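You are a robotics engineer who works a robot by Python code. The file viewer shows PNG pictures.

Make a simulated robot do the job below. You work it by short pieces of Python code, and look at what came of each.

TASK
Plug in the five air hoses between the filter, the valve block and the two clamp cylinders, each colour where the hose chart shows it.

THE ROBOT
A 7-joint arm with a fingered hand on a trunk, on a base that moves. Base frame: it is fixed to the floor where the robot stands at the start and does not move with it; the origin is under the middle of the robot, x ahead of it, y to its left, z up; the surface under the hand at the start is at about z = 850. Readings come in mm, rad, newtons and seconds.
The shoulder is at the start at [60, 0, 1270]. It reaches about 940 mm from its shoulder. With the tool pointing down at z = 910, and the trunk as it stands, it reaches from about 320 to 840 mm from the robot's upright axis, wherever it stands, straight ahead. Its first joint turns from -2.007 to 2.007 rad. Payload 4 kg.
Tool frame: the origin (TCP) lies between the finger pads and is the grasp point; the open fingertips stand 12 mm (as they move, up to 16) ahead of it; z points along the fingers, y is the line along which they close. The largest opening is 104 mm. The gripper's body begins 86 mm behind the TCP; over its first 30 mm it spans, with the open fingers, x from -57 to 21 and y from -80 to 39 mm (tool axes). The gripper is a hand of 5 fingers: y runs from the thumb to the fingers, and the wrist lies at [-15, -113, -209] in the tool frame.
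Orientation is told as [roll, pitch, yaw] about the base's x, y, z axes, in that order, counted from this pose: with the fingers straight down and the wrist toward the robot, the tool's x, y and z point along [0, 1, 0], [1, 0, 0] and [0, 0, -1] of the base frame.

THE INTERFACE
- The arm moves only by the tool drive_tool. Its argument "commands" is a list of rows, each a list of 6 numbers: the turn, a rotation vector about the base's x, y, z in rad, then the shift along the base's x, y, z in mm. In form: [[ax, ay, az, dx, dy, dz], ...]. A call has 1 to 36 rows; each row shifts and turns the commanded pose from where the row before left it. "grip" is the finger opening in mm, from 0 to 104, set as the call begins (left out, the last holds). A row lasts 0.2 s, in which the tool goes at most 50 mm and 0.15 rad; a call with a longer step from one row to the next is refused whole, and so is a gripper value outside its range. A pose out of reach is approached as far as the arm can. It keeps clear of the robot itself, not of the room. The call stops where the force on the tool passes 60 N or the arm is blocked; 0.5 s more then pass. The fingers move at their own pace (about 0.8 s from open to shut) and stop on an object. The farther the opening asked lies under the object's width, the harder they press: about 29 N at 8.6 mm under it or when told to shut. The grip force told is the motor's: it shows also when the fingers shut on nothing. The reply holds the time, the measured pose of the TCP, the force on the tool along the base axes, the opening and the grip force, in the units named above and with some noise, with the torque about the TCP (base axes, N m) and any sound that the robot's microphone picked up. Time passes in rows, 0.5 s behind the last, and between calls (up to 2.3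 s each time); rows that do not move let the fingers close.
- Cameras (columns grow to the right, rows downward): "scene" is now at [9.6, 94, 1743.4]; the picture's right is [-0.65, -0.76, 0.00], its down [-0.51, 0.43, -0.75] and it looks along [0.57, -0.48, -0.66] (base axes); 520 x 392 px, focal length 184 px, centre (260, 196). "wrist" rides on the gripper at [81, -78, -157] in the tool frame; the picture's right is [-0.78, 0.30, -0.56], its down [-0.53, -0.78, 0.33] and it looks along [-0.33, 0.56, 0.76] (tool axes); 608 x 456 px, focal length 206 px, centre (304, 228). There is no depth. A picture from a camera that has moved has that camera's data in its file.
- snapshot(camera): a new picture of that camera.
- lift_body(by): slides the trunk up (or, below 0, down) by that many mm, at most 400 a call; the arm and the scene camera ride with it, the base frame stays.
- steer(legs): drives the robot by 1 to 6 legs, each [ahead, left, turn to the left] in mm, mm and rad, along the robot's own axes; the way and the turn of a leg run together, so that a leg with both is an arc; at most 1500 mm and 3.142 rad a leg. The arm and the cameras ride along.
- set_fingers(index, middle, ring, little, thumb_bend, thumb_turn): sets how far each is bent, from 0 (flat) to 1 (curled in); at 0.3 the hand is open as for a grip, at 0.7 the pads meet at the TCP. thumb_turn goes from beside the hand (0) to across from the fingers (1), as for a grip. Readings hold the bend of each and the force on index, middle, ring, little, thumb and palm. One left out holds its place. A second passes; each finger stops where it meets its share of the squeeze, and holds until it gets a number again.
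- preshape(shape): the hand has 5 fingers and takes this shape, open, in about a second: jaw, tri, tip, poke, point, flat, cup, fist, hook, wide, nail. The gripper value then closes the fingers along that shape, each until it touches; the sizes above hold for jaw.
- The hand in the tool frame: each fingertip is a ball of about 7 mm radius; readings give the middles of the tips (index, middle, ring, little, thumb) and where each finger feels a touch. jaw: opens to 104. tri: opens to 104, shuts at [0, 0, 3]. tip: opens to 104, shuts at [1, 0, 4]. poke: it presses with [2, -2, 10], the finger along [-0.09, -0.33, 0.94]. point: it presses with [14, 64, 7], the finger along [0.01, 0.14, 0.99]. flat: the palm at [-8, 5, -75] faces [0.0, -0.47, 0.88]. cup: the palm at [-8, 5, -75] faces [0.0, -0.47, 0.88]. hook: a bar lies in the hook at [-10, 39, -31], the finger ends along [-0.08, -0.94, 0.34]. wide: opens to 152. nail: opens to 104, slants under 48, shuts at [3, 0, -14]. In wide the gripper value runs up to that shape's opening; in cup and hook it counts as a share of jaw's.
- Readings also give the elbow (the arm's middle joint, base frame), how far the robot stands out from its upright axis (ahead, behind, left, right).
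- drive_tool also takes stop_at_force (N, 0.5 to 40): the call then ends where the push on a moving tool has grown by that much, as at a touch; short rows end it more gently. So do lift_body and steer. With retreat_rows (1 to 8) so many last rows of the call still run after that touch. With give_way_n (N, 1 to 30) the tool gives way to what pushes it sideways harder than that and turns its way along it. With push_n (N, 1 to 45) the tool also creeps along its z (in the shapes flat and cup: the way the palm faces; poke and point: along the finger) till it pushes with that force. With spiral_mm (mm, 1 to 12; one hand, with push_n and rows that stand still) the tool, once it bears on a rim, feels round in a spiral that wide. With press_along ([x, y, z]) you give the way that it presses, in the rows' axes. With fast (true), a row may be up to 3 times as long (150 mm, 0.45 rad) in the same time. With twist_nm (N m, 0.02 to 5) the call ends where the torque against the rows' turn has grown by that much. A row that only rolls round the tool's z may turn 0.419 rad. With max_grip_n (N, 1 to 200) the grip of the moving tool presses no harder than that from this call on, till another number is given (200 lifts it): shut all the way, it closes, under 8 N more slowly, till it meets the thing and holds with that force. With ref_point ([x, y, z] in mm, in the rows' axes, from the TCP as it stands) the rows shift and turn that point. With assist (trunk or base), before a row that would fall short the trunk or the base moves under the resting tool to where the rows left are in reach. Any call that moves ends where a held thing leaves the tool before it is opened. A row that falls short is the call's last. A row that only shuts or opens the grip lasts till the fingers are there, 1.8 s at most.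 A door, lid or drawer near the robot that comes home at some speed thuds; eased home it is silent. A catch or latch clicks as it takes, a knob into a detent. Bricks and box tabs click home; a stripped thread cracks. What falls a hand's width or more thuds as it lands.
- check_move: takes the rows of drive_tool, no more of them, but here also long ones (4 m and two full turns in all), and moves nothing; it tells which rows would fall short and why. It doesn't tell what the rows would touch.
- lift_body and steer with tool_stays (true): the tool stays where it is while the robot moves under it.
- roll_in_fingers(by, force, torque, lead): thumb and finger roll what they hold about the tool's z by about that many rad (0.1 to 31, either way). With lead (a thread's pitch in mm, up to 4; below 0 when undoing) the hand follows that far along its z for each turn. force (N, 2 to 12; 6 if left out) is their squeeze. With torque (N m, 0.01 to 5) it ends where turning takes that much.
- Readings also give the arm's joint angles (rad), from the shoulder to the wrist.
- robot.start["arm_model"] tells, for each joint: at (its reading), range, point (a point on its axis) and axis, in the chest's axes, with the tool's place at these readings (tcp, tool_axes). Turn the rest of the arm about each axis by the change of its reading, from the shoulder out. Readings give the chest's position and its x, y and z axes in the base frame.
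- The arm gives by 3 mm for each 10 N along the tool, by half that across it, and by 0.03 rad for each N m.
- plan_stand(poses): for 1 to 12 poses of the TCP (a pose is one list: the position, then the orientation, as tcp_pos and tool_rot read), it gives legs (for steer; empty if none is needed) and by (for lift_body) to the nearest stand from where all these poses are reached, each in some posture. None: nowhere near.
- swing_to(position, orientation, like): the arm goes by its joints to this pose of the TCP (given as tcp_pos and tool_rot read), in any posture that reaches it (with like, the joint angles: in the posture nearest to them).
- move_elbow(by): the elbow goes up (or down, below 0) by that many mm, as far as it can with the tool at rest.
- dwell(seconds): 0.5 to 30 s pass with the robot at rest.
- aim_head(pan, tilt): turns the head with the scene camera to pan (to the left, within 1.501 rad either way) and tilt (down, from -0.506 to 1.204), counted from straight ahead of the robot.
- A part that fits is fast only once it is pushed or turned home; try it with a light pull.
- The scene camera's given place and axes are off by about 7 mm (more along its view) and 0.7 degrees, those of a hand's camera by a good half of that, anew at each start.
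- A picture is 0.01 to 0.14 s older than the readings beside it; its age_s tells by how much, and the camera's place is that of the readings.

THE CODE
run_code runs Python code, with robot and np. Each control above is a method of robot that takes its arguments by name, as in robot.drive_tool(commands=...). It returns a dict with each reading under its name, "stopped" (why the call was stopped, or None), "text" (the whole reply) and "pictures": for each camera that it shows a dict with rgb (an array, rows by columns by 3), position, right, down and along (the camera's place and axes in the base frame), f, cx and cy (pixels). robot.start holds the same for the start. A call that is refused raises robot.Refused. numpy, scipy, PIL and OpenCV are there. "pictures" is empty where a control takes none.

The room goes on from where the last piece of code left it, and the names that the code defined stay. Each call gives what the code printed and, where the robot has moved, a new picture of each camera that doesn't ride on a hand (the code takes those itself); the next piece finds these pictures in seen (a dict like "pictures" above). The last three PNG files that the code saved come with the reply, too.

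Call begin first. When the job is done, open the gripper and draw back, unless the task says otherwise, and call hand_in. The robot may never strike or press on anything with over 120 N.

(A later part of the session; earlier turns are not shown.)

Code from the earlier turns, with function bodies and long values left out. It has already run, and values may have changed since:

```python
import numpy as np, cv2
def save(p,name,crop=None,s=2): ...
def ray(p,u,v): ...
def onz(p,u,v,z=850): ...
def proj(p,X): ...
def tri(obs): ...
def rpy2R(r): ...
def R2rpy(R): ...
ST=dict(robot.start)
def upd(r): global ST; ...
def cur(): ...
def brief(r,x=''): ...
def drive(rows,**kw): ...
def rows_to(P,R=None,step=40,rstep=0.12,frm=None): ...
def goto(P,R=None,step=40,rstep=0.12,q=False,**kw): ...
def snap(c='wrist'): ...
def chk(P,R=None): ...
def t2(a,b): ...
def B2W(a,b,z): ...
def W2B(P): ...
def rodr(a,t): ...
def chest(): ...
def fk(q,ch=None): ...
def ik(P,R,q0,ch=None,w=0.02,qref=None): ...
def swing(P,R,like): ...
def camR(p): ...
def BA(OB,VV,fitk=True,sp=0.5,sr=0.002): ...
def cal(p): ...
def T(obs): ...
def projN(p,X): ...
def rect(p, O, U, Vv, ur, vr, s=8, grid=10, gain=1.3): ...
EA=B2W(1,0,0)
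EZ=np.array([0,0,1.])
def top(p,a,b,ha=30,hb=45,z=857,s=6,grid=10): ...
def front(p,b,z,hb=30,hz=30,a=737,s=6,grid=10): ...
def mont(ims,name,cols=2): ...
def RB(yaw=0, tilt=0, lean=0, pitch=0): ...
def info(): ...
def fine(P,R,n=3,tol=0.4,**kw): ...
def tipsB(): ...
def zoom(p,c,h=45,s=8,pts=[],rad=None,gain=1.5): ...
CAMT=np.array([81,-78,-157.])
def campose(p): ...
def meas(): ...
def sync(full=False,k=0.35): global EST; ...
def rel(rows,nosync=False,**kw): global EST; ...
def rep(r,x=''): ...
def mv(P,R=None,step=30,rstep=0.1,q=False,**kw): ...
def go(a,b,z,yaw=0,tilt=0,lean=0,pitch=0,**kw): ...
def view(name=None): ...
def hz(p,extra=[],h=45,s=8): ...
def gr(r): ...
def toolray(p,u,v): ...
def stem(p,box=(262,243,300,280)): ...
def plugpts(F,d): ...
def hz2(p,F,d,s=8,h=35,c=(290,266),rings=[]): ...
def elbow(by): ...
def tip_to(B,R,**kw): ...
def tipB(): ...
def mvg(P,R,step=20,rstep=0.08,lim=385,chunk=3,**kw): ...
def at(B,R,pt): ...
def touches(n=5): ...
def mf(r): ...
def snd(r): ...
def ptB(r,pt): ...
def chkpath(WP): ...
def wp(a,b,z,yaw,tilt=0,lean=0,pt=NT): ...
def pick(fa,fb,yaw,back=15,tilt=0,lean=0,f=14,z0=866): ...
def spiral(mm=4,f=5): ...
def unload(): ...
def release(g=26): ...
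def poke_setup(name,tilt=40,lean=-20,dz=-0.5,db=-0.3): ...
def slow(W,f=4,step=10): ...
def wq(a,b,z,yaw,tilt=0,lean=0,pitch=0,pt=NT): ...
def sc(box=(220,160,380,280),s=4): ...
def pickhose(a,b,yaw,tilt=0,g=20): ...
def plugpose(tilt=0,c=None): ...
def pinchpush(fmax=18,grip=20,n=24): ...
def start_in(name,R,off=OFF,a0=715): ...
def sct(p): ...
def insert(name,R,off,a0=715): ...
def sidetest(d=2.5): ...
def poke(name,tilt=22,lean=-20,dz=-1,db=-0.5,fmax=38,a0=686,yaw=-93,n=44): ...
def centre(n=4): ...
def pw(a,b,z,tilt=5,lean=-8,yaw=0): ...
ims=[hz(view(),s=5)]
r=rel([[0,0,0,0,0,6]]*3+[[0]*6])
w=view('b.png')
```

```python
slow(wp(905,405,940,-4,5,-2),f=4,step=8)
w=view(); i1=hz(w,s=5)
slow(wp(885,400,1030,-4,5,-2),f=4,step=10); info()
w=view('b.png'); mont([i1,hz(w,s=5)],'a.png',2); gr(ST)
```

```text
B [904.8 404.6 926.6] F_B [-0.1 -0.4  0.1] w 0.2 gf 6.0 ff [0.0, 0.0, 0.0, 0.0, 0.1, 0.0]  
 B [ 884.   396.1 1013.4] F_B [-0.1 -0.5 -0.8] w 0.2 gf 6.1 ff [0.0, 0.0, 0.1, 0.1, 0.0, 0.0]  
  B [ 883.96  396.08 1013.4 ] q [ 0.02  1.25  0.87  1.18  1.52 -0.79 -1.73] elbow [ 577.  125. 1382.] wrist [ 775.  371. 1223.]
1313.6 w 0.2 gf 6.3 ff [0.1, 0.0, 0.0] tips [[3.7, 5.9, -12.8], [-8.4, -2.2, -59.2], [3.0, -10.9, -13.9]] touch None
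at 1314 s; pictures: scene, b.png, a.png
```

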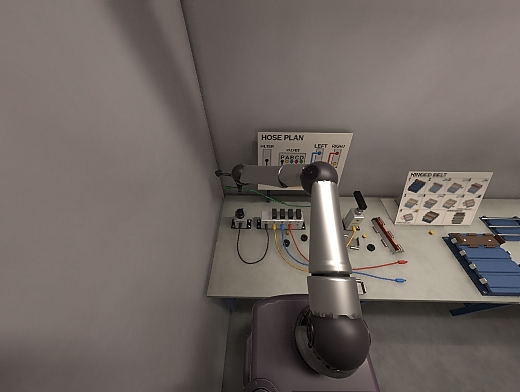

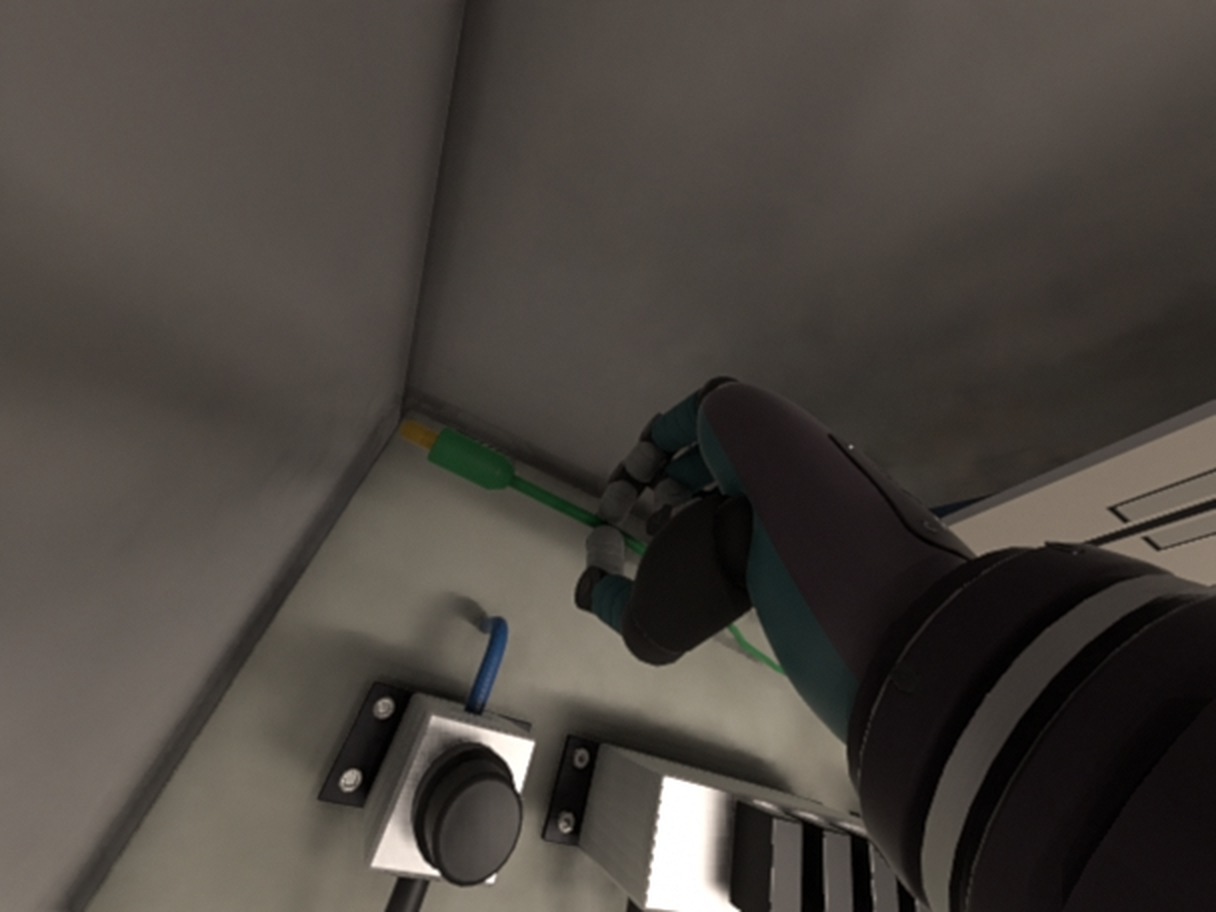

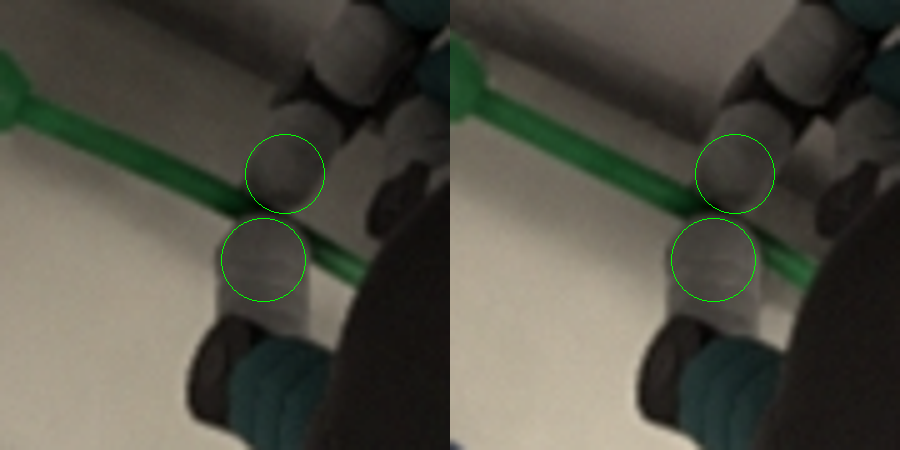

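```python
def lp(a,b,z,lean,pitch,yaw=-4): return wq(a,b,z,yaw,5,lean,pitch)
for lean,pitch,yaw in ((45,30,-4),(60,30,-4),(30,45,-4),(45,0,-4),(60,45,20),(70,20,10)):
    W=[lp(865,400,1200,lean*.3,pitch*.3,yaw),lp(850,400,1400,lean*.7,pitch*.7,yaw),lp(840,400,1600,lean,pitch,yaw),lp(640,390,1600,lean,pitch,yaw)]
    P,R=W[2]; print(lean,pitch,yaw,'cam',W2B(P+R@CAMT).round(),'wrist',W2B(P+R@np.array([-15,-113,-209.])).round(),'x',W2B(R[:,0]),'z',W2B(R[:,2]))
    chkpath(W)
```

```text
45 30 -4 cam [ 683.  442. 1676.] wrist [ 621.  357. 1631.] x [-0.    0.83  0.55] z [ 0.73  0.38 -0.57]
8 every row is in reach
60 30 -4 cam [ 677.  464. 1639.] wrist [ 616.  386. 1581.] x [-0.02  0.84  0.54] z [ 0.88  0.26 -0.39]
8 every row is in reach
30 45 -4 cam [ 698.  392. 1710.] wrist [ 640.  311. 1653.] x [0.   0.65 0.76] z [ 0.54  0.64 -0.55]
8 every row is in reach
45 0 -4 cam [ 685.  476. 1650.] wrist [ 623.  380. 1656.] x [0.01 1.   0.06] z [ 0.71  0.04 -0.7 ]
8 every row is in reach
60 45 20 cam [ 669.  381. 1651.] wrist [ 639.  301. 1574.] x [-0.3   0.61  0.74] z [ 0.67  0.68 -0.29]
8 every row is in reach
70 20 10 cam [ 664.  439. 1602.] wrist [ 628.  343. 1550.] x [-0.24  0.9   0.37] z [ 0.89  0.36 -0.29]
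8 every row is in reach
at 1315 s; pictures: scene
```

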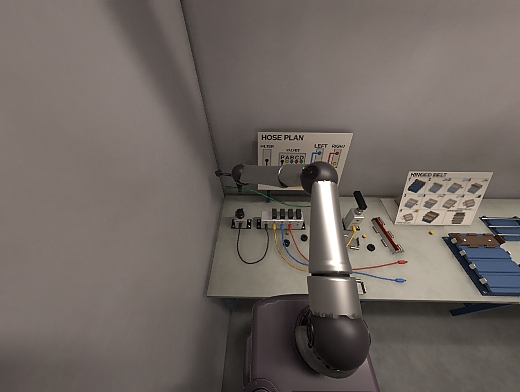

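```python
slow(lp(865,400,1200,9,15),f=4,step=12); info()
slow(lp(855,400,1330,17,28),f=4,step=12); info()
w=view('b.png'); sc((170,120,400,300),4)
```

```text
B [ 869.1  400.9 1185.5] F_B [ 1.3 -0.2  0.1] w 0.2 gf 6.2 ff [0.0, 0.1, 0.0, 0.1, 0.1, 0.0]  
  B [ 869.14  400.92 1185.5 ] q [ 0.21  0.92  1.    1.47  1.46 -0.65 -1.44] elbow [ 518.   74. 1488.] wrist [ 719.  332. 1357.]
 B [ 859.7  404.5 1315.7] F_B [ 0.3 -1.  -0.1] w 0.2 gf 5.9 ff [0.0, 0.0, 0.0, 0.0, 0.0, 0.0]  
  B [ 859.71  404.45 1315.7 ] q [ 0.35  0.73  1.15  1.54  1.44 -0.56 -1.23] elbow [ 468.   48. 1535.] wrist [ 683.  309. 1445.]
at 1329 s; pictures: scene, b.png
```

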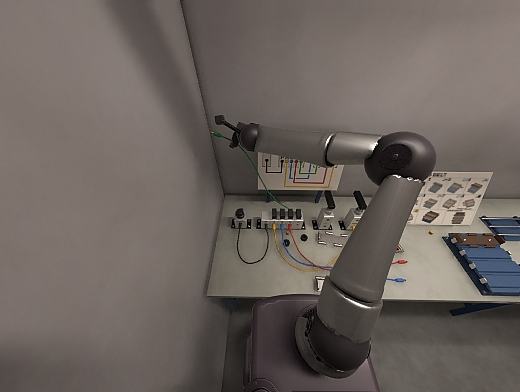

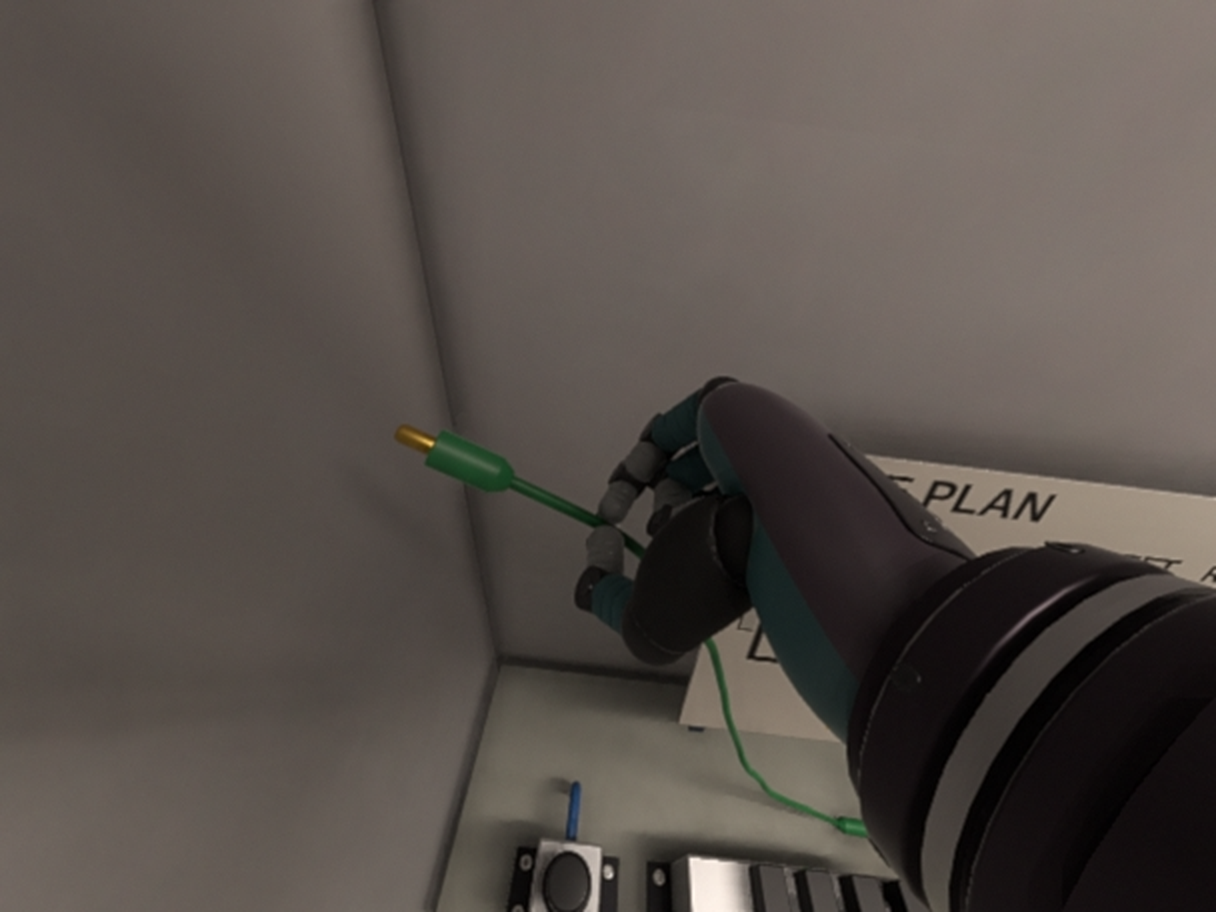

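```python
slow(lp(848,405,1480,24,38),f=4,step=12); info()
slow(lp(835,405,1640,30,45),f=4,step=12); info()
upd(robot.dwell(seconds=1.5))
w=view('b.png')
```

```text
B [ 856.2  411.8 1469.2] F_B [ 0.6  0.2 -0.9] w 0.2 gf 5.9 ff [0.0, 0.1, 0.0, 0.0, 0.0, 0.1]  
  B [ 856.22  411.79 1469.2 ] q [ 0.41  0.57  1.27  1.41  1.62 -0.6  -1.26] elbow [ 420.   50. 1570.] wrist [ 659.  312. 1560.]
 B [ 844.3  411.5 1629.2] F_B [ 0.1 -0.5  0. ] w 0.2 gf 5.8 ff [0.0, 0.0, 0.0, 0.1, 0.0, 0.1]  
  B [ 844.32  411.52 1629.2 ] q [ 0.33  0.52  1.38  1.08  1.77 -0.79 -1.46] elbow [ 411.   72. 1578.] wrist [ 636.  317. 1691.]
at 1345 s; pictures: scene, b.png
```

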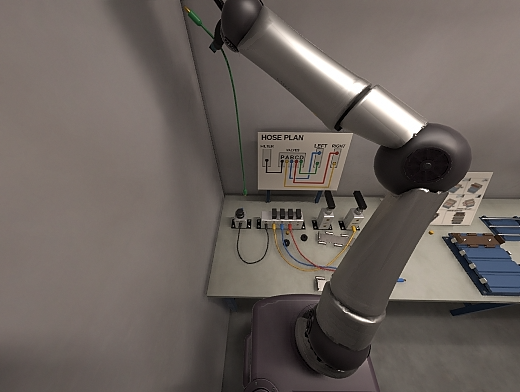

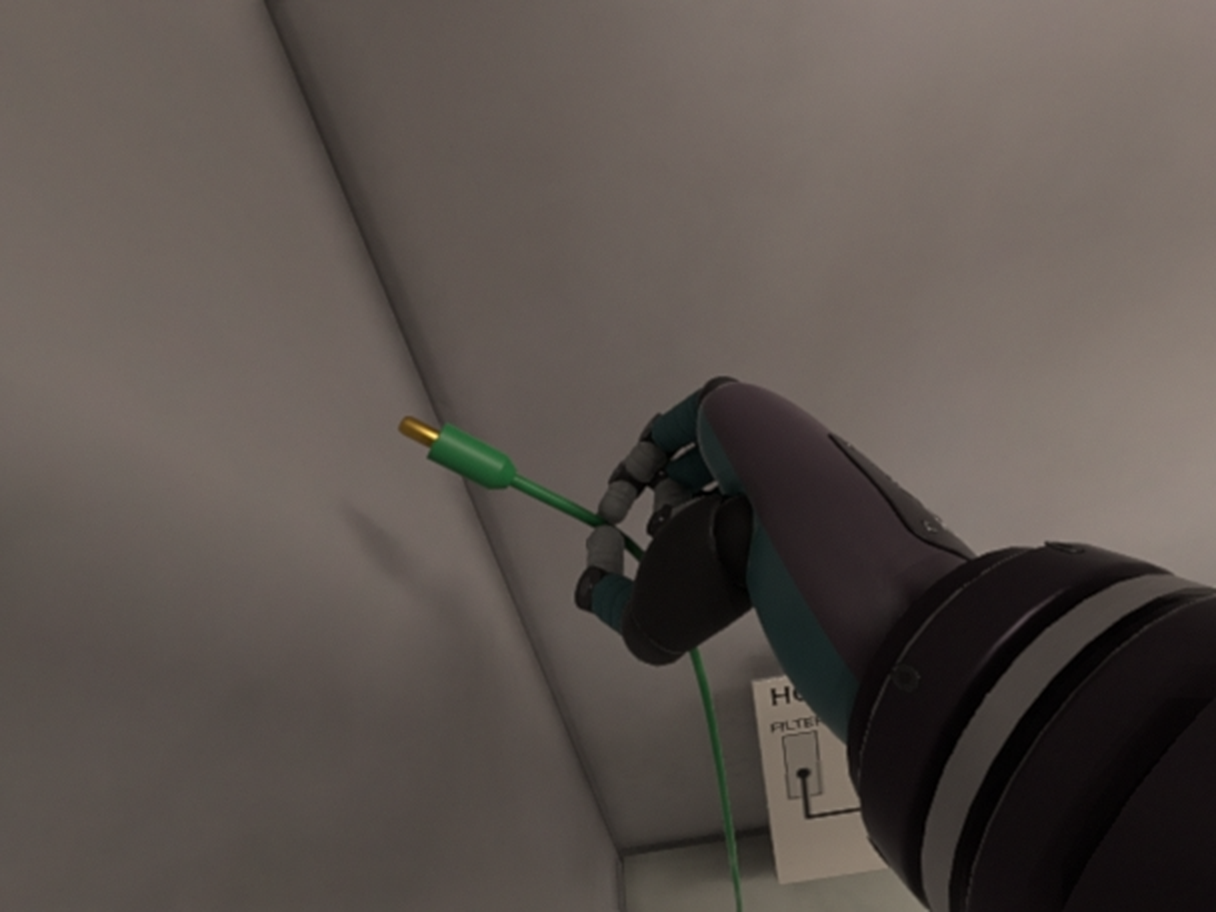

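```python
slow(lp(700,340,1640,30,45),f=4,step=12); info()
r=upd(robot.steer(legs=[[-140,0,0],[0,-230,0]])); sync(True); print(r['stopped'],W2B([*ST['robot x, y, heading'][:2],0]),ST['robot x, y, heading']); info()
L=[lp(480,-100,1600,30,45),lp(470,-420,1560,30,45),lp(470,-400,1450,28,42),lp(480,-250,1300,20,33),lp(490,-80,1120,10,22),lp(480,70,950,0,8),lp(470,150,862,0,0)]
chkpath(L)
```

```text
B [ 709.1  346.5 1629.5] F_B [-0.4  0.3 -0.4] w 0.2 gf 5.4 ff [0.1, 0.1, 0.0, 0.0, 0.1, 0.0]  
  B [ 709.13  346.51 1629.5 ] q [ 1.27  0.43  2.23  1.54  1.86 -0.81 -1.35] elbow [ 292.  -15. 1594.] wrist [ 498.  251. 1693.]
None [  50.15 -106.85    0.  ] [27.0, -114.9, -0.203]
  B [ 569.06  113.36 1629.2 ] q [ 1.27  0.43  2.23  1.54  1.86 -0.82 -1.35] elbow [ 151. -242. 1594.] wrist [ 361.   20. 1692.]
13 every row is in reach
at 1357 s; pictures: scene
```

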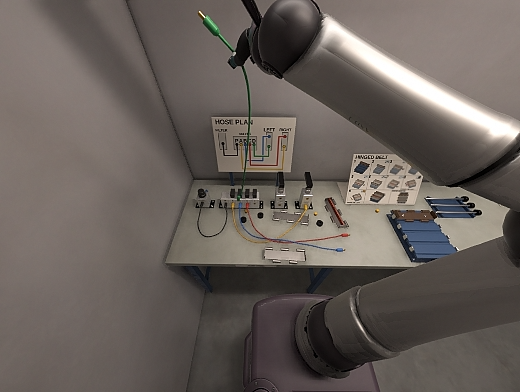

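```python
def sray(p,u,v,z=857):
    d=np.array(p['along'])+np.array(p['right'])*(u-p['cx'])/p['f']+np.array(p['down'])*(v-p['cy'])/p['f']; o=np.array(p['position']); return W2B(o+d*(z-o[2])/d[2])
p=seen['scene']
for uv in ((341,250),(345,236),(404,260),(390,212),(320,223),(247,203)): print(uv,sray(p,*uv).round())
slow(lp(540,-100,1620,30,45),f=5,step=12); info()
slow(lp(480,-410,1580,30,45),f=5,step=12); info()
upd(robot.dwell(seconds=2))
w=view('b.png')
```

```text
(341, 250) [ 481. -358.  857.]
(345, 236) [ 560. -402.  857.]
(404, 260) [ 432. -651.  857.]
(390, 212) [ 721. -715.  857.]
(320, 223) [ 641. -286.  857.]
(247, 203) [783. 133. 857.]
 B [ 550.8  -91.1 1609.3] F_B [-0.3 -0.5 -1.3] w 0.2 gf 5.5 ff [0.1, 0.1, 0.0, 0.1, 0.0, 0.1]  
  B [ 550.79  -91.12 1609.3 ] q [ 1.51  0.94  2.44  1.68  1.86 -0.93 -1.74] elbow [ 124. -388. 1481.] wrist [ 338. -188. 1673.]
 B [ 486.8 -404.  1570.3] F_B [ 0.8  0.5 -0.1] w 0.2 gf 6.2 ff [0.0, 0.1, 0.0, 0.1, 0.0, 0.1]  
  B [ 486.82 -403.98 1570.3 ] q [ 1.66  1.36  2.5   1.3   2.09 -1.25 -2.56] elbow [  78. -446. 1350.] wrist [ 277. -498. 1633.]
at 1386 s; pictures: scene, b.png
```

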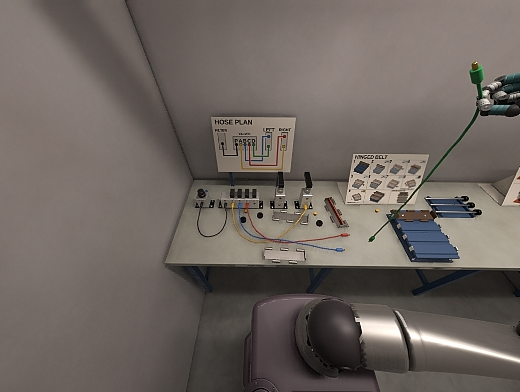

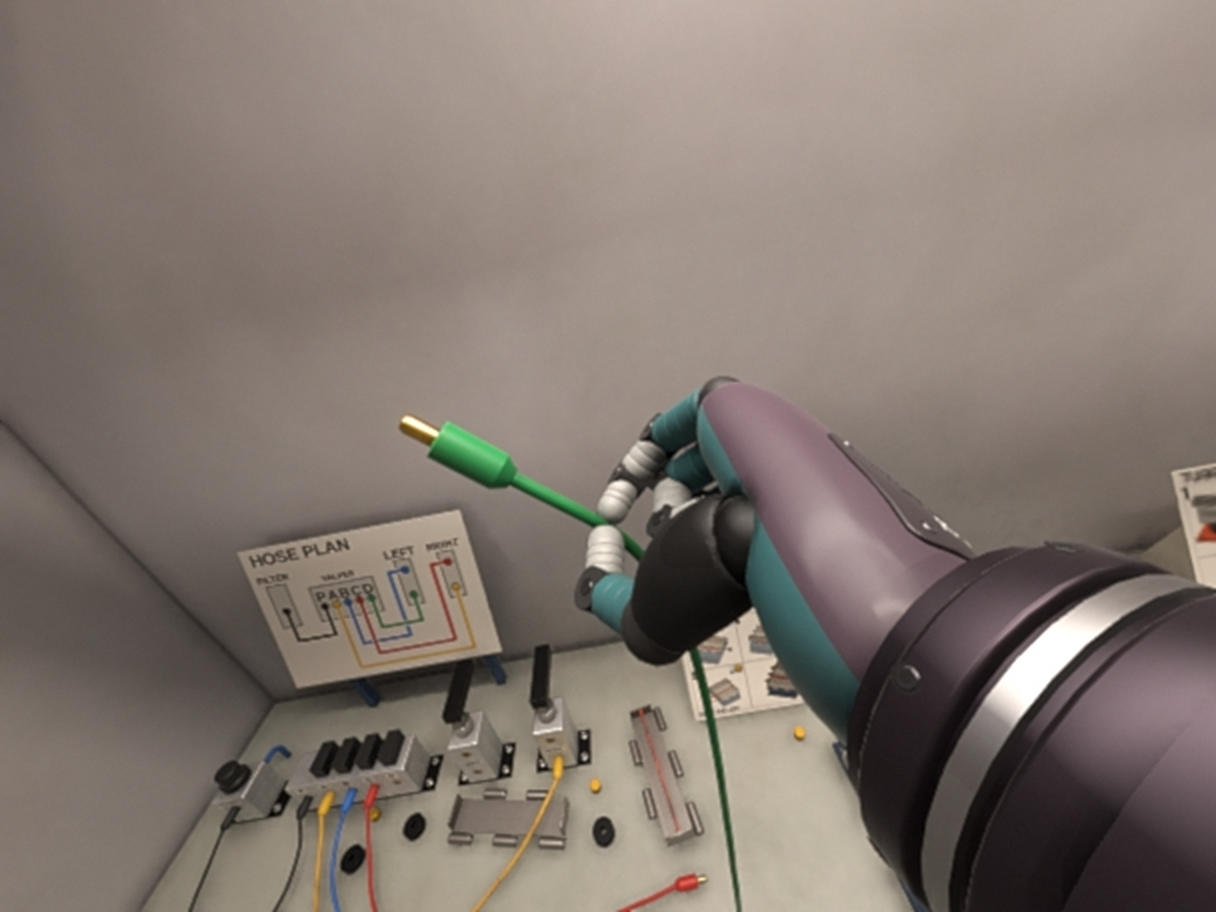

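```python
p=seen['scene']
for z in (950,975,1000): print(z,sray(p,370,242,z).round())
slow(lp(485,-430,1500,30,45),f=5,step=10); info()
upd(robot.dwell(seconds=1))
p=snap('scene'); zoom(p,(365,245),45,8).save('a.png')
```

```text
950 [ 477. -463.  950.]
975 [ 464. -447.  975.]
1000 [ 451. -431. 1000.]
 B [ 492.  -422.2 1490.8] F_B [-0.2 -1.1 -0.4] w 0.2 gf 5.0 ff [0.0, 0.0, 0.0, 0.1, 0.0, 0.0]  
  B [ 491.99 -422.2  1490.8 ] q [ 1.7   1.53  2.44  1.44  2.06 -1.19 -2.63] elbow [  69. -452. 1288.] wrist [ 283. -517. 1553.]
at 1394 s; pictures: scene, a.png
```

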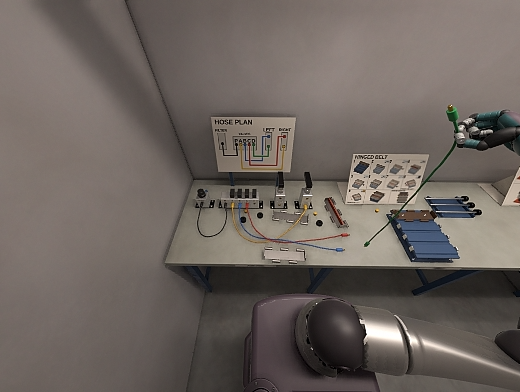

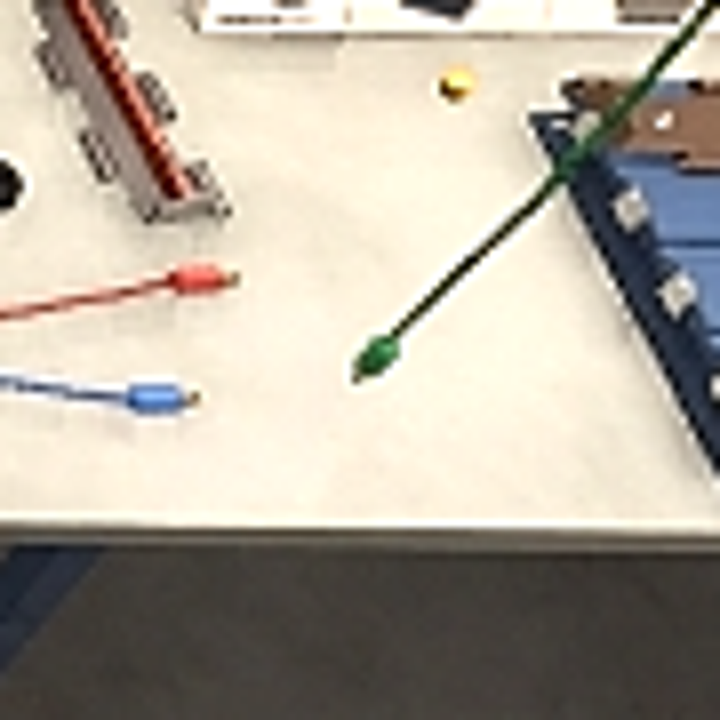

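```python
for z in (870,890,910): print(z,sray(p,364.6,247.5,z).round())
slow(lp(487,-465,1485,30,45),f=5,step=8)
slow(lp(490,-445,1455,30,45),f=5,step=6)
p=snap('scene'); ims=[zoom(p,(365,245),45,5)]
slow(lp(492,-370,1410,27,42),f=5,step=8); info()
p=snap('scene'); ims.append(zoom(p,(365,245),45,5))
slow(lp(495,-270,1330,22,35),f=5,step=10); info()
p=snap('scene'); ims.append(zoom(p,(365,245),45,5)); mont(ims,'a.png',3)
```

```text
870 [ 488. -476.  870.]
890 [ 479. -464.  890.]
910 [ 469. -452.  910.]
 B [ 494.8 -459.4 1475. ] F_B [ 0.7  0.2 -0.4] w 0.2 gf 5.7 ff [0.1, 0.0, 0.0, 0.1, 0.1, 0.0]  
 B [ 496.7 -438.3 1445.1] F_B [ 0.3 -0.5 -0.3] w 0.2 gf 5.6 ff [0.0, 0.0, 0.0, 0.0, 0.0, 0.0]  
 B [ 500.9 -362.2 1397.1] F_B [-0.   0.2 -0.6] w 0.2 gf 6.2 ff [0.1, 0.0, 0.0, 0.1, 0.1, 0.0]  
  B [ 500.89 -362.17 1397.1 ] q [ 1.76  1.68  2.33  1.74  1.97 -1.09 -2.58] elbow [  43. -445. 1232.] wrist [ 297. -463. 1474.]
 B [ 501.1 -263.  1316.8] F_B [ 0.1 -0.4  0. ] w 0.2 gf 6.2 ff [0.0, 0.1, 0.0, 0.1, 0.0, 0.1]  
  B [ 501.11 -262.99 1316.8 ] q [ 1.79  1.71  2.18  2.06  1.78 -0.99 -2.41] elbow [  34. -446. 1226.] wrist [ 310. -364. 1421.]
at 1411 s; pictures: scene, a.png
```

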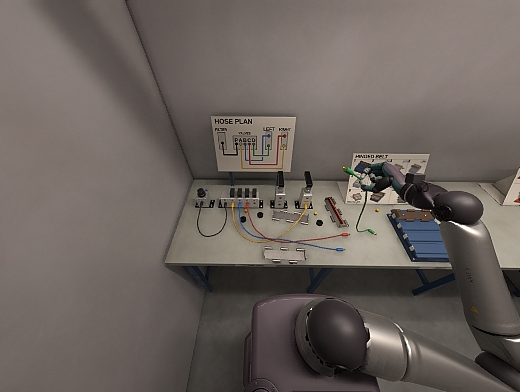

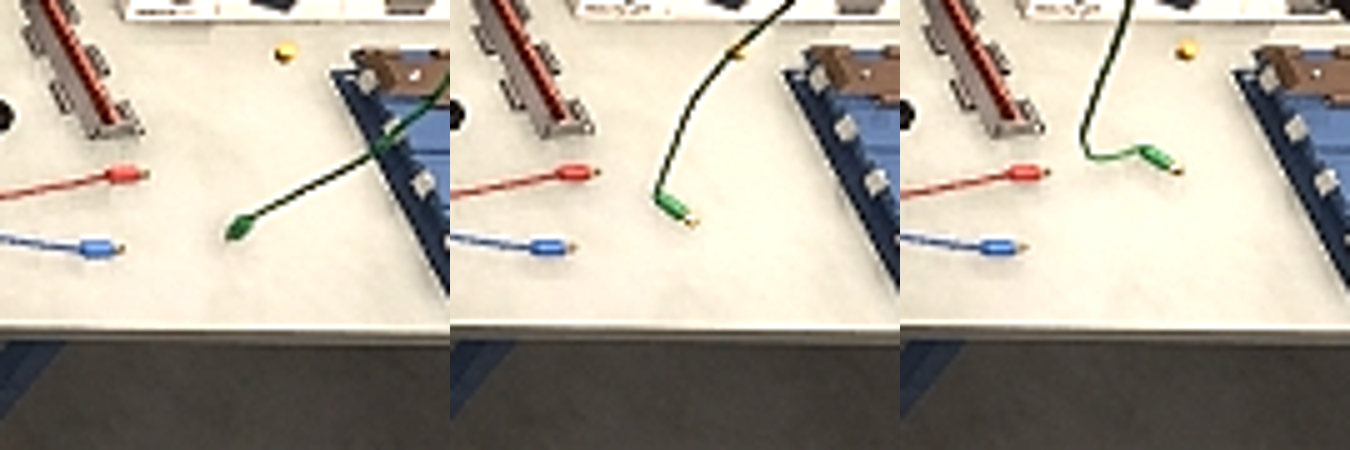

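```python
L=[lp(500,-140,1220,15,28),lp(500,-20,1080,8,18),lp(490,45,960,0,8,5),lp(487,65,885,0,0,12)]
chkpath(L)
slow(L[0],f=5,step=10); info()
p=snap('scene'); ims=[zoom(p,(335,235),60,5)]
slow(L[1],f=5,step=10); info()
p=snap('scene'); ims.append(zoom(p,(335,235),60,5)); mont(ims,'a.png',2)
w=view('b.png')
```

```text
6 every row is in reach
 B [ 505.9 -135.7 1206.7] F_B [-0.8  0.2  0.4] w 0.2 gf 5.9 ff [0.1, 0.1, 0.1, 0.0, 0.0, 0.0]  
  B [ 505.92 -135.65 1206.7 ] q [ 1.64  1.68  1.88  2.35  1.31 -0.91 -2.  ] elbow [  85. -451. 1239.] wrist [ 336. -232. 1342.]
 B [ 503.6  -15.6 1064.2] F_B [-0.8 -0.5  0.1] w 0.2 gf 6.2 ff [0.0, 0.0, 0.0, 0.0, 0.0, 0.0]  
  B [ 503.59  -15.65 1064.2 ] q [ 1.19  1.79  1.49  2.41  0.65 -1.17 -1.58] elbow [ 237. -423. 1198.] wrist [ 355.  -95. 1234.]
at 1428 s; pictures: scene, a.png, b.png
```

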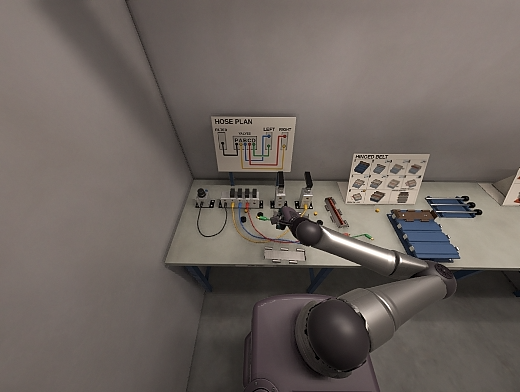

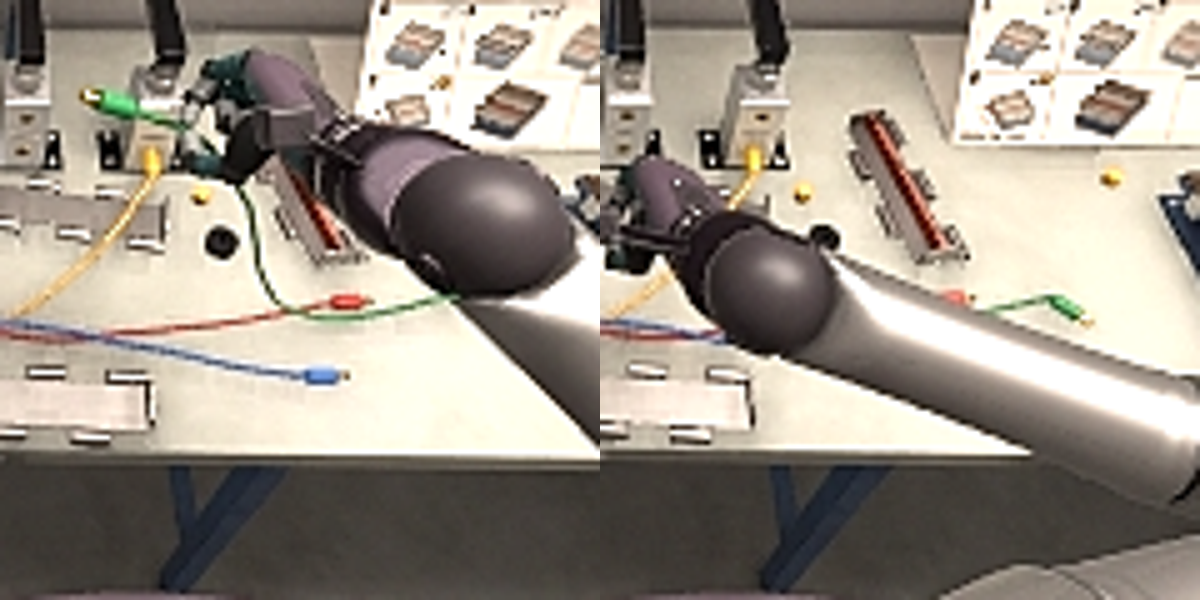

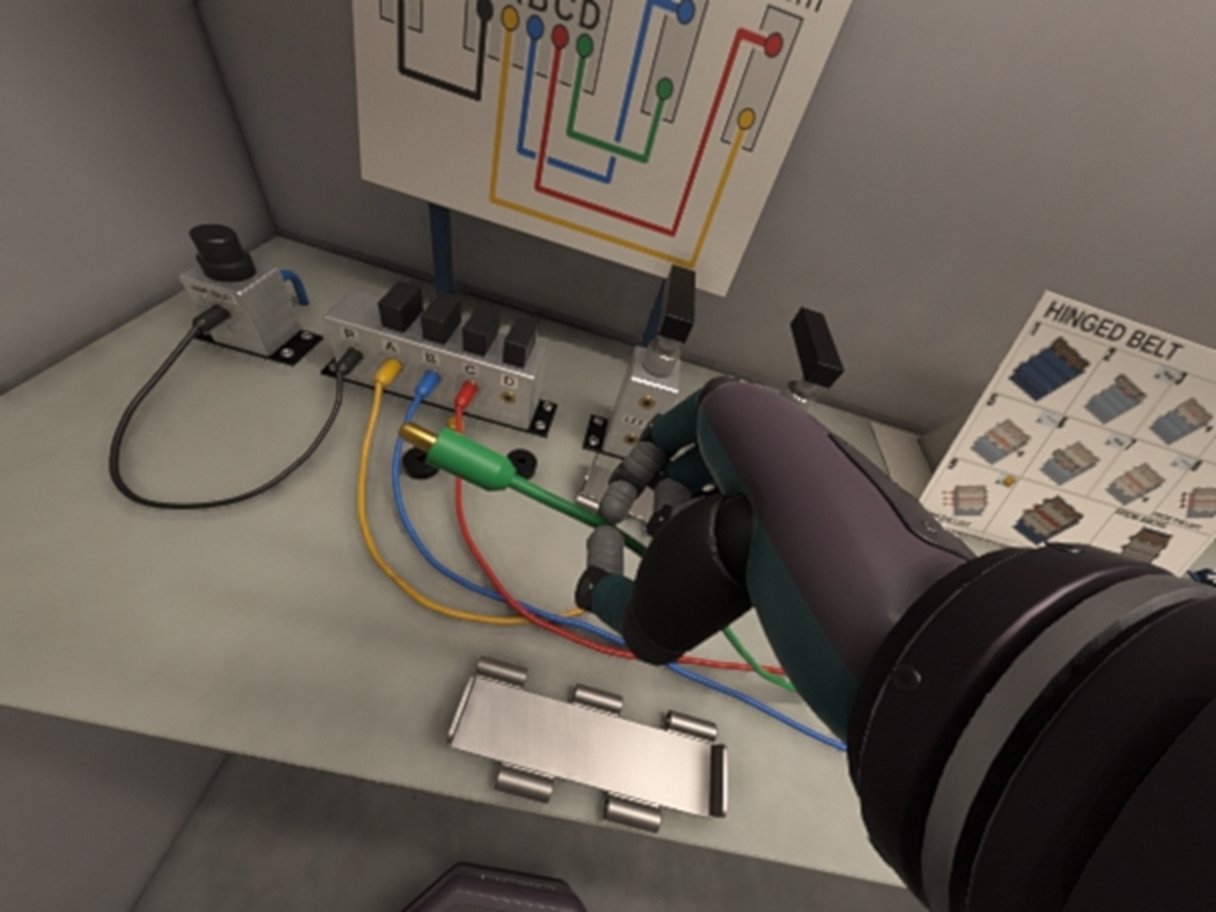

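```python
r=upd(robot.move_elbow(by=120)); sync(True); info()
slow(lp(492,55,970,0,8,3),f=5,step=10); info()
slow(lp(490,80,895,0,-3,8),f=4,step=8); info()
w=view('b.png'); top(w,500,90,90,130,z=858,s=4,grid=20).save('a.png')
```

```text
B [ 503.54  -15.45 1064.4 ] q [ 1.15  1.45  1.36  2.41  0.63 -0.96 -1.26] elbow [ 251. -418. 1314.] wrist [ 355.  -95. 1234.]
 B [491.4  53.9 955.9] F_B [0.6 0.4 0.4] w 0.2 gf 6.1 ff [0.1, 0.0, 0.0, 0.0, 0.1, 0.0]  
  B [491.35  53.93 955.9 ] q [ 0.76  1.57  1.15  2.23  0.58 -1.07 -1.3 ] elbow [ 365. -345. 1268.] wrist [ 382.  -14. 1157.]
 B [489.5  76.6 880.2] F_B [0.  0.  0.1] w 0.2 gf 6.0 ff [0.0, 0.0, 0.0, 0.1, 0.0, 0.0]  
  B [489.52  76.64 880.2 ] q [ 0.53  1.67  1.01  2.07  0.48 -1.17 -1.31] elbow [ 410. -281. 1237.] wrist [ 382.   37. 1089.]
at 1440 s; pictures: scene, b.png, a.png
```

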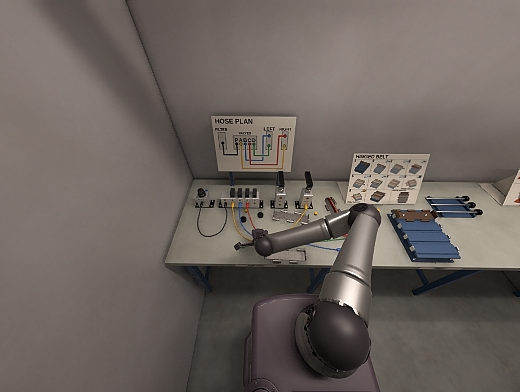

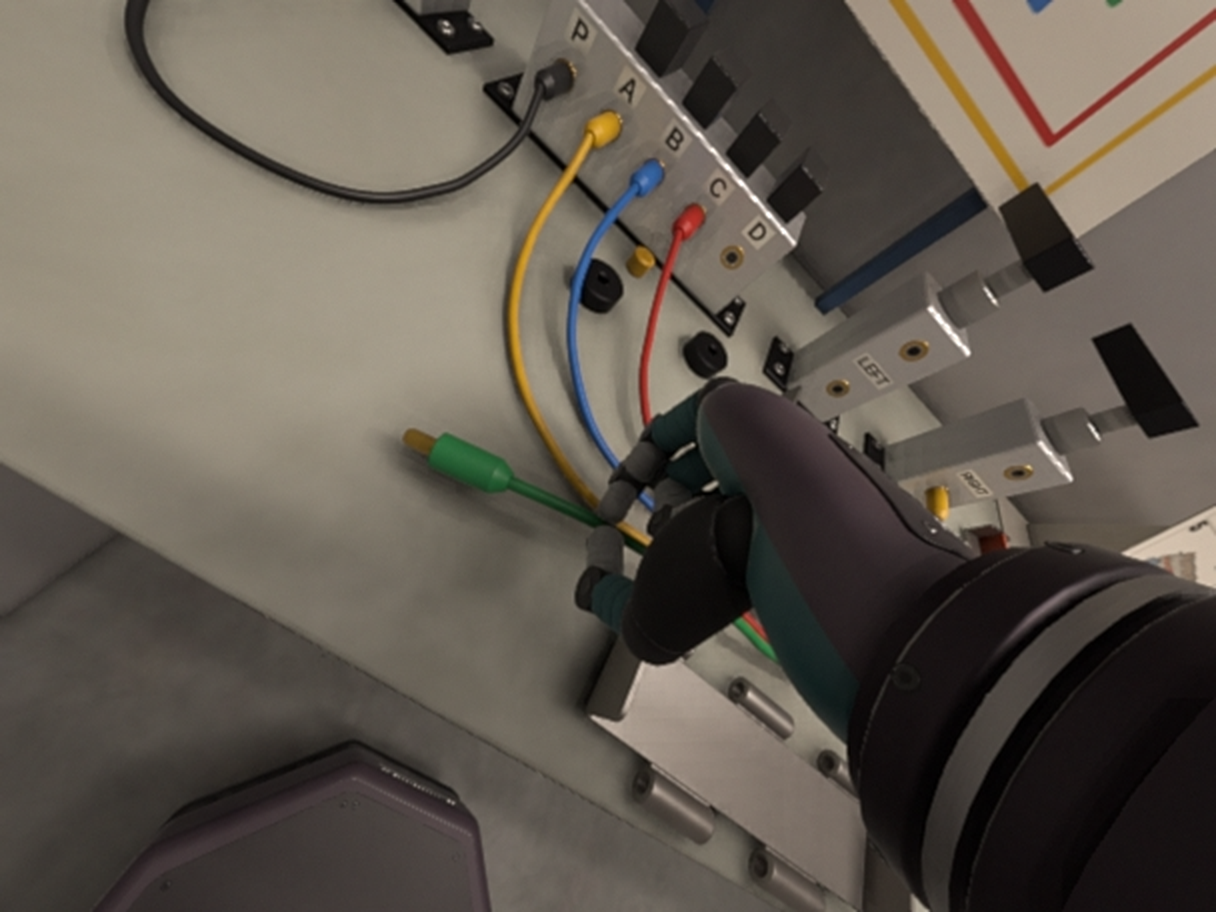

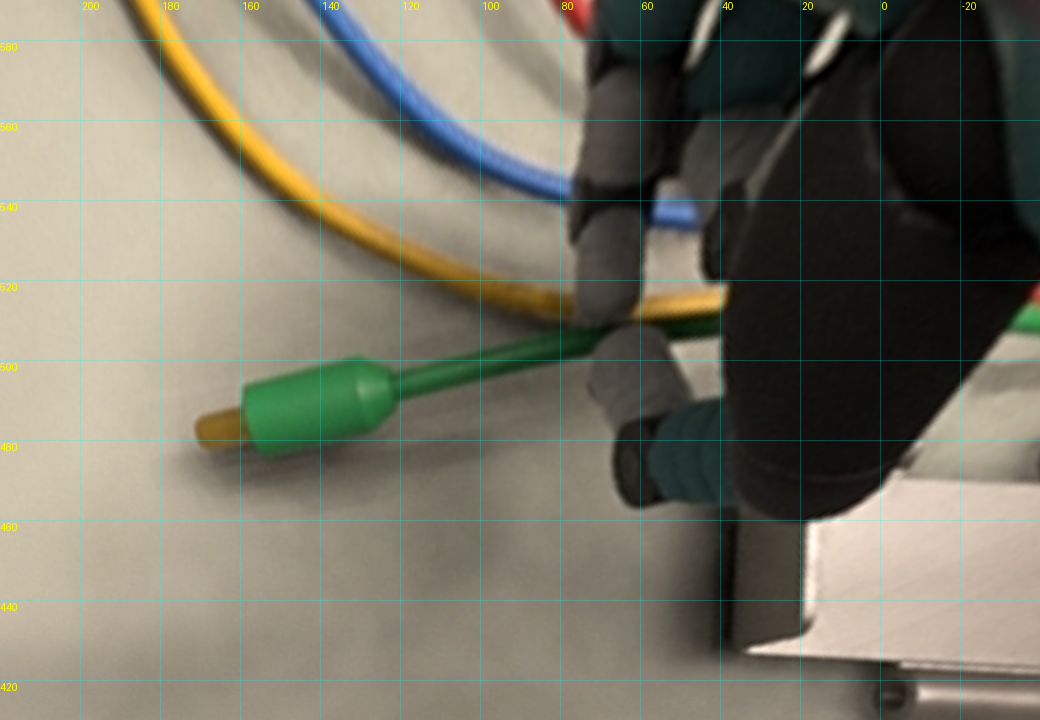

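```python
mv(*lp(488,84,864,0,0,8),step=5,stop_at_force=3)
r=rel([[0]*6]*4,grip=18); gr(r)
slow(lp(488,84,900,0,0,8),f=4,step=8)
mvg(*wp(520,20,1020,-10),step=15)
rel([[0]*6],grip=28,max_grip_n=200)
w=view('b.png'); top(w,540,20,140,220,z=857,s=3,grid=20).save('a.png')
```

```text
B [487.6  80.9 848.2] F_B [-0.9 -0.7 -0.4] w 0.2 gf 5.9 ff [0.1, 0.1, 0.0, 0.1, 0.0, 0.0]  
1443.3 w 18.9 gf 0.1 ff [0.0, 0.0, 0.1] tips [[3.0, 17.1, -14.4], [-8.3, -3.5, -46.3], [2.7, -17.0, -15.0]] touch None
 B [489.   81.9 885.6] F_B [0.1 0.2 0.6] w 18.9 gf 0.0 ff [0.0, 0.0, 0.0, 0.0, 0.1, 0.1]  
 B [ 520.8   16.9 1005.4] F_B [-0.1 -0.1 -0.4] w 18.9 gf 0.1 ff [0.0, 0.0, 0.0, 0.0, 0.0, 0.0]  
  B [ 520.83   16.92 1005.4 ] q [ 0.64  1.4   1.3   2.17  0.9  -1.38 -1.29] elbow [ 383. -312. 1324.] wrist [ 406.   23. 1215.]
at 1451 s; pictures: scene, b.png, a.png
```

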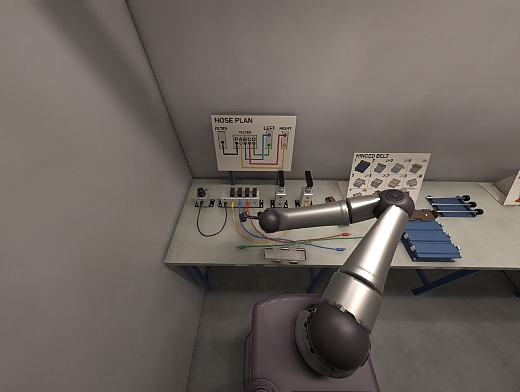

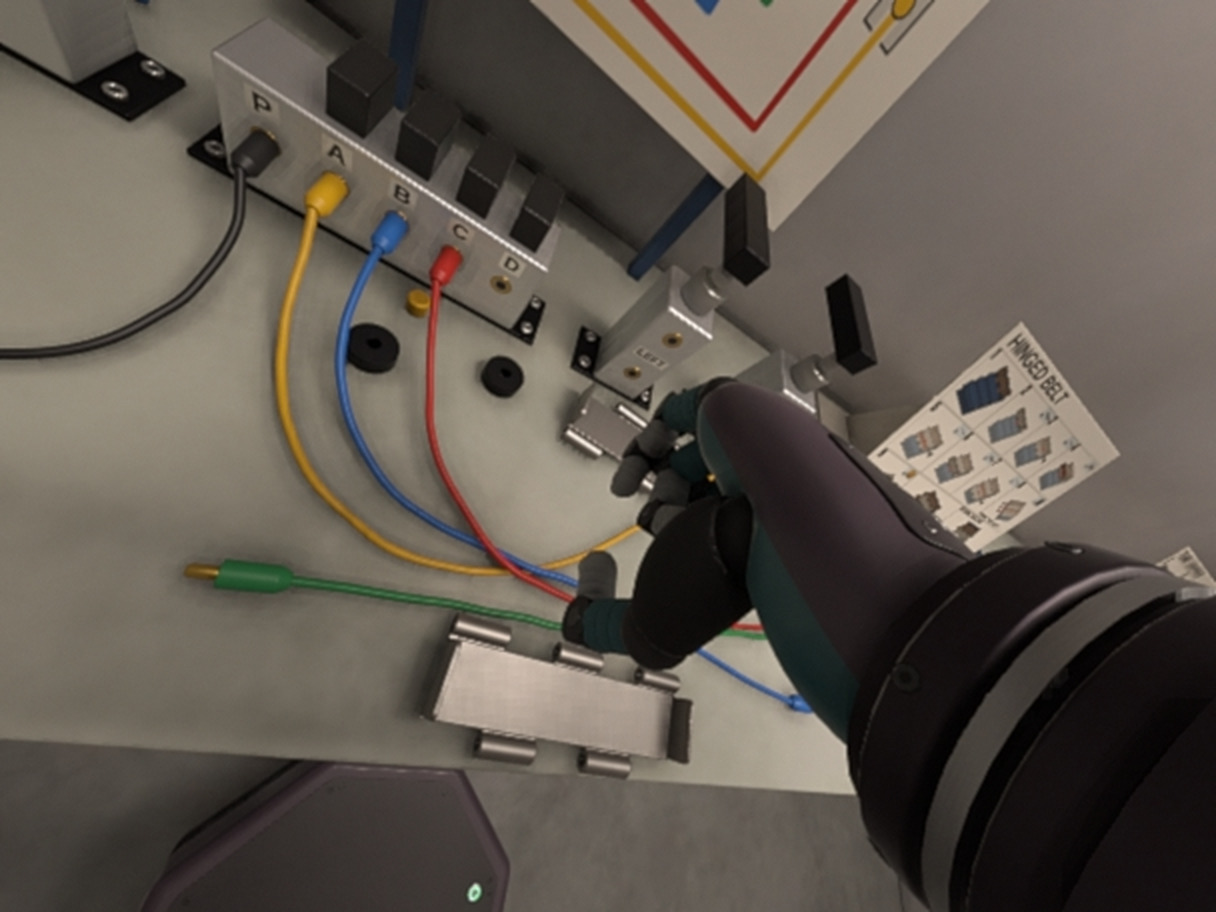

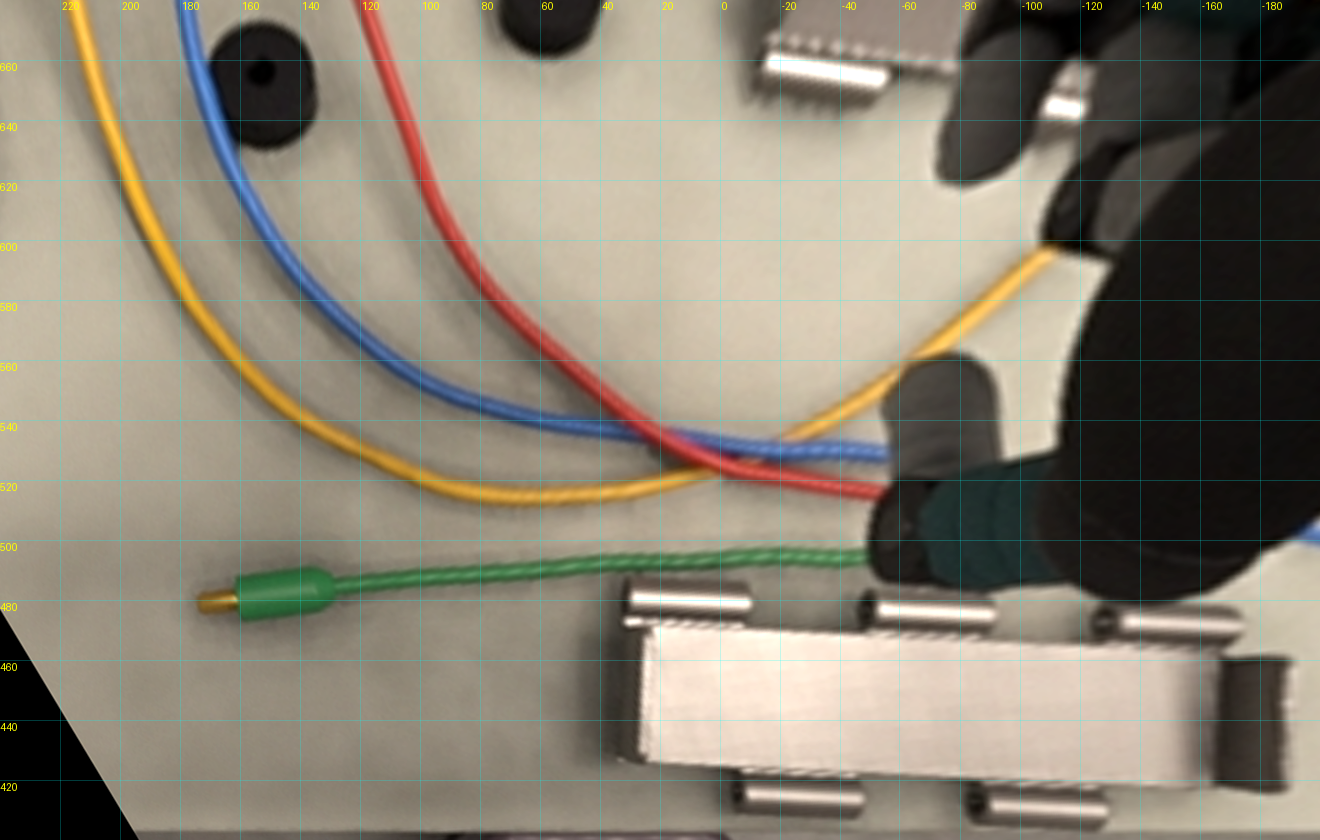

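```python
r=upd(robot.steer(legs=[[35,0,0]])); sync(True)
W=[wp(570,-150,1030,-70),wp(570,-350,1010,-140),wp(565,-450,980,-180),wp(565,-480,860,-200)]
chkpath(W)
for x in W[:3]: mvg(*x,step=20)
w=view('b.png'); top(w,540,-420,140,200,z=857,s=3,grid=20).save('a.png')
```

```text
9 every row is in reach
 B [ 567.8 -150.4 1014.8] F_B [-0.4 -0.1  0.3] w 27.8 gf 0.0 ff [0.0, 0.0, 0.0, 0.1, 0.0, 0.0]  
  B [ 567.79 -150.39 1014.8 ] q [ 0.81  1.36  1.28  2.    1.21 -1.71 -0.71] elbow [ 381. -353. 1344.] wrist [ 514.  -50. 1225.]
 B [ 567.  -348.3  995.2] F_B [-0.2 -0.   0.4] w 27.8 gf 0.1 ff [0.0, 0.1, 0.0, 0.0, 0.0, 0.1]  
  B [ 566.95 -348.33  995.2 ] q [ 0.93  1.34  1.08  1.43  1.7  -1.75 -0.3 ] elbow [ 347. -376. 1356.] wrist [ 644. -264. 1204.]
 B [ 564.5 -447.1  966.5] F_B [0.9 0.5 0.2] w 27.8 gf 0.0 ff [0.1, 0.0, 0.0, 0.1, 0.1, 0.0]  
  B [ 564.49 -447.07  966.5 ] q [ 0.93  1.49  0.99  0.88  1.93 -1.83 -0.15] elbow [ 358. -381. 1306.] wrist [ 677. -431. 1175.]
at 1470 s; pictures: scene, b.png, a.png
```

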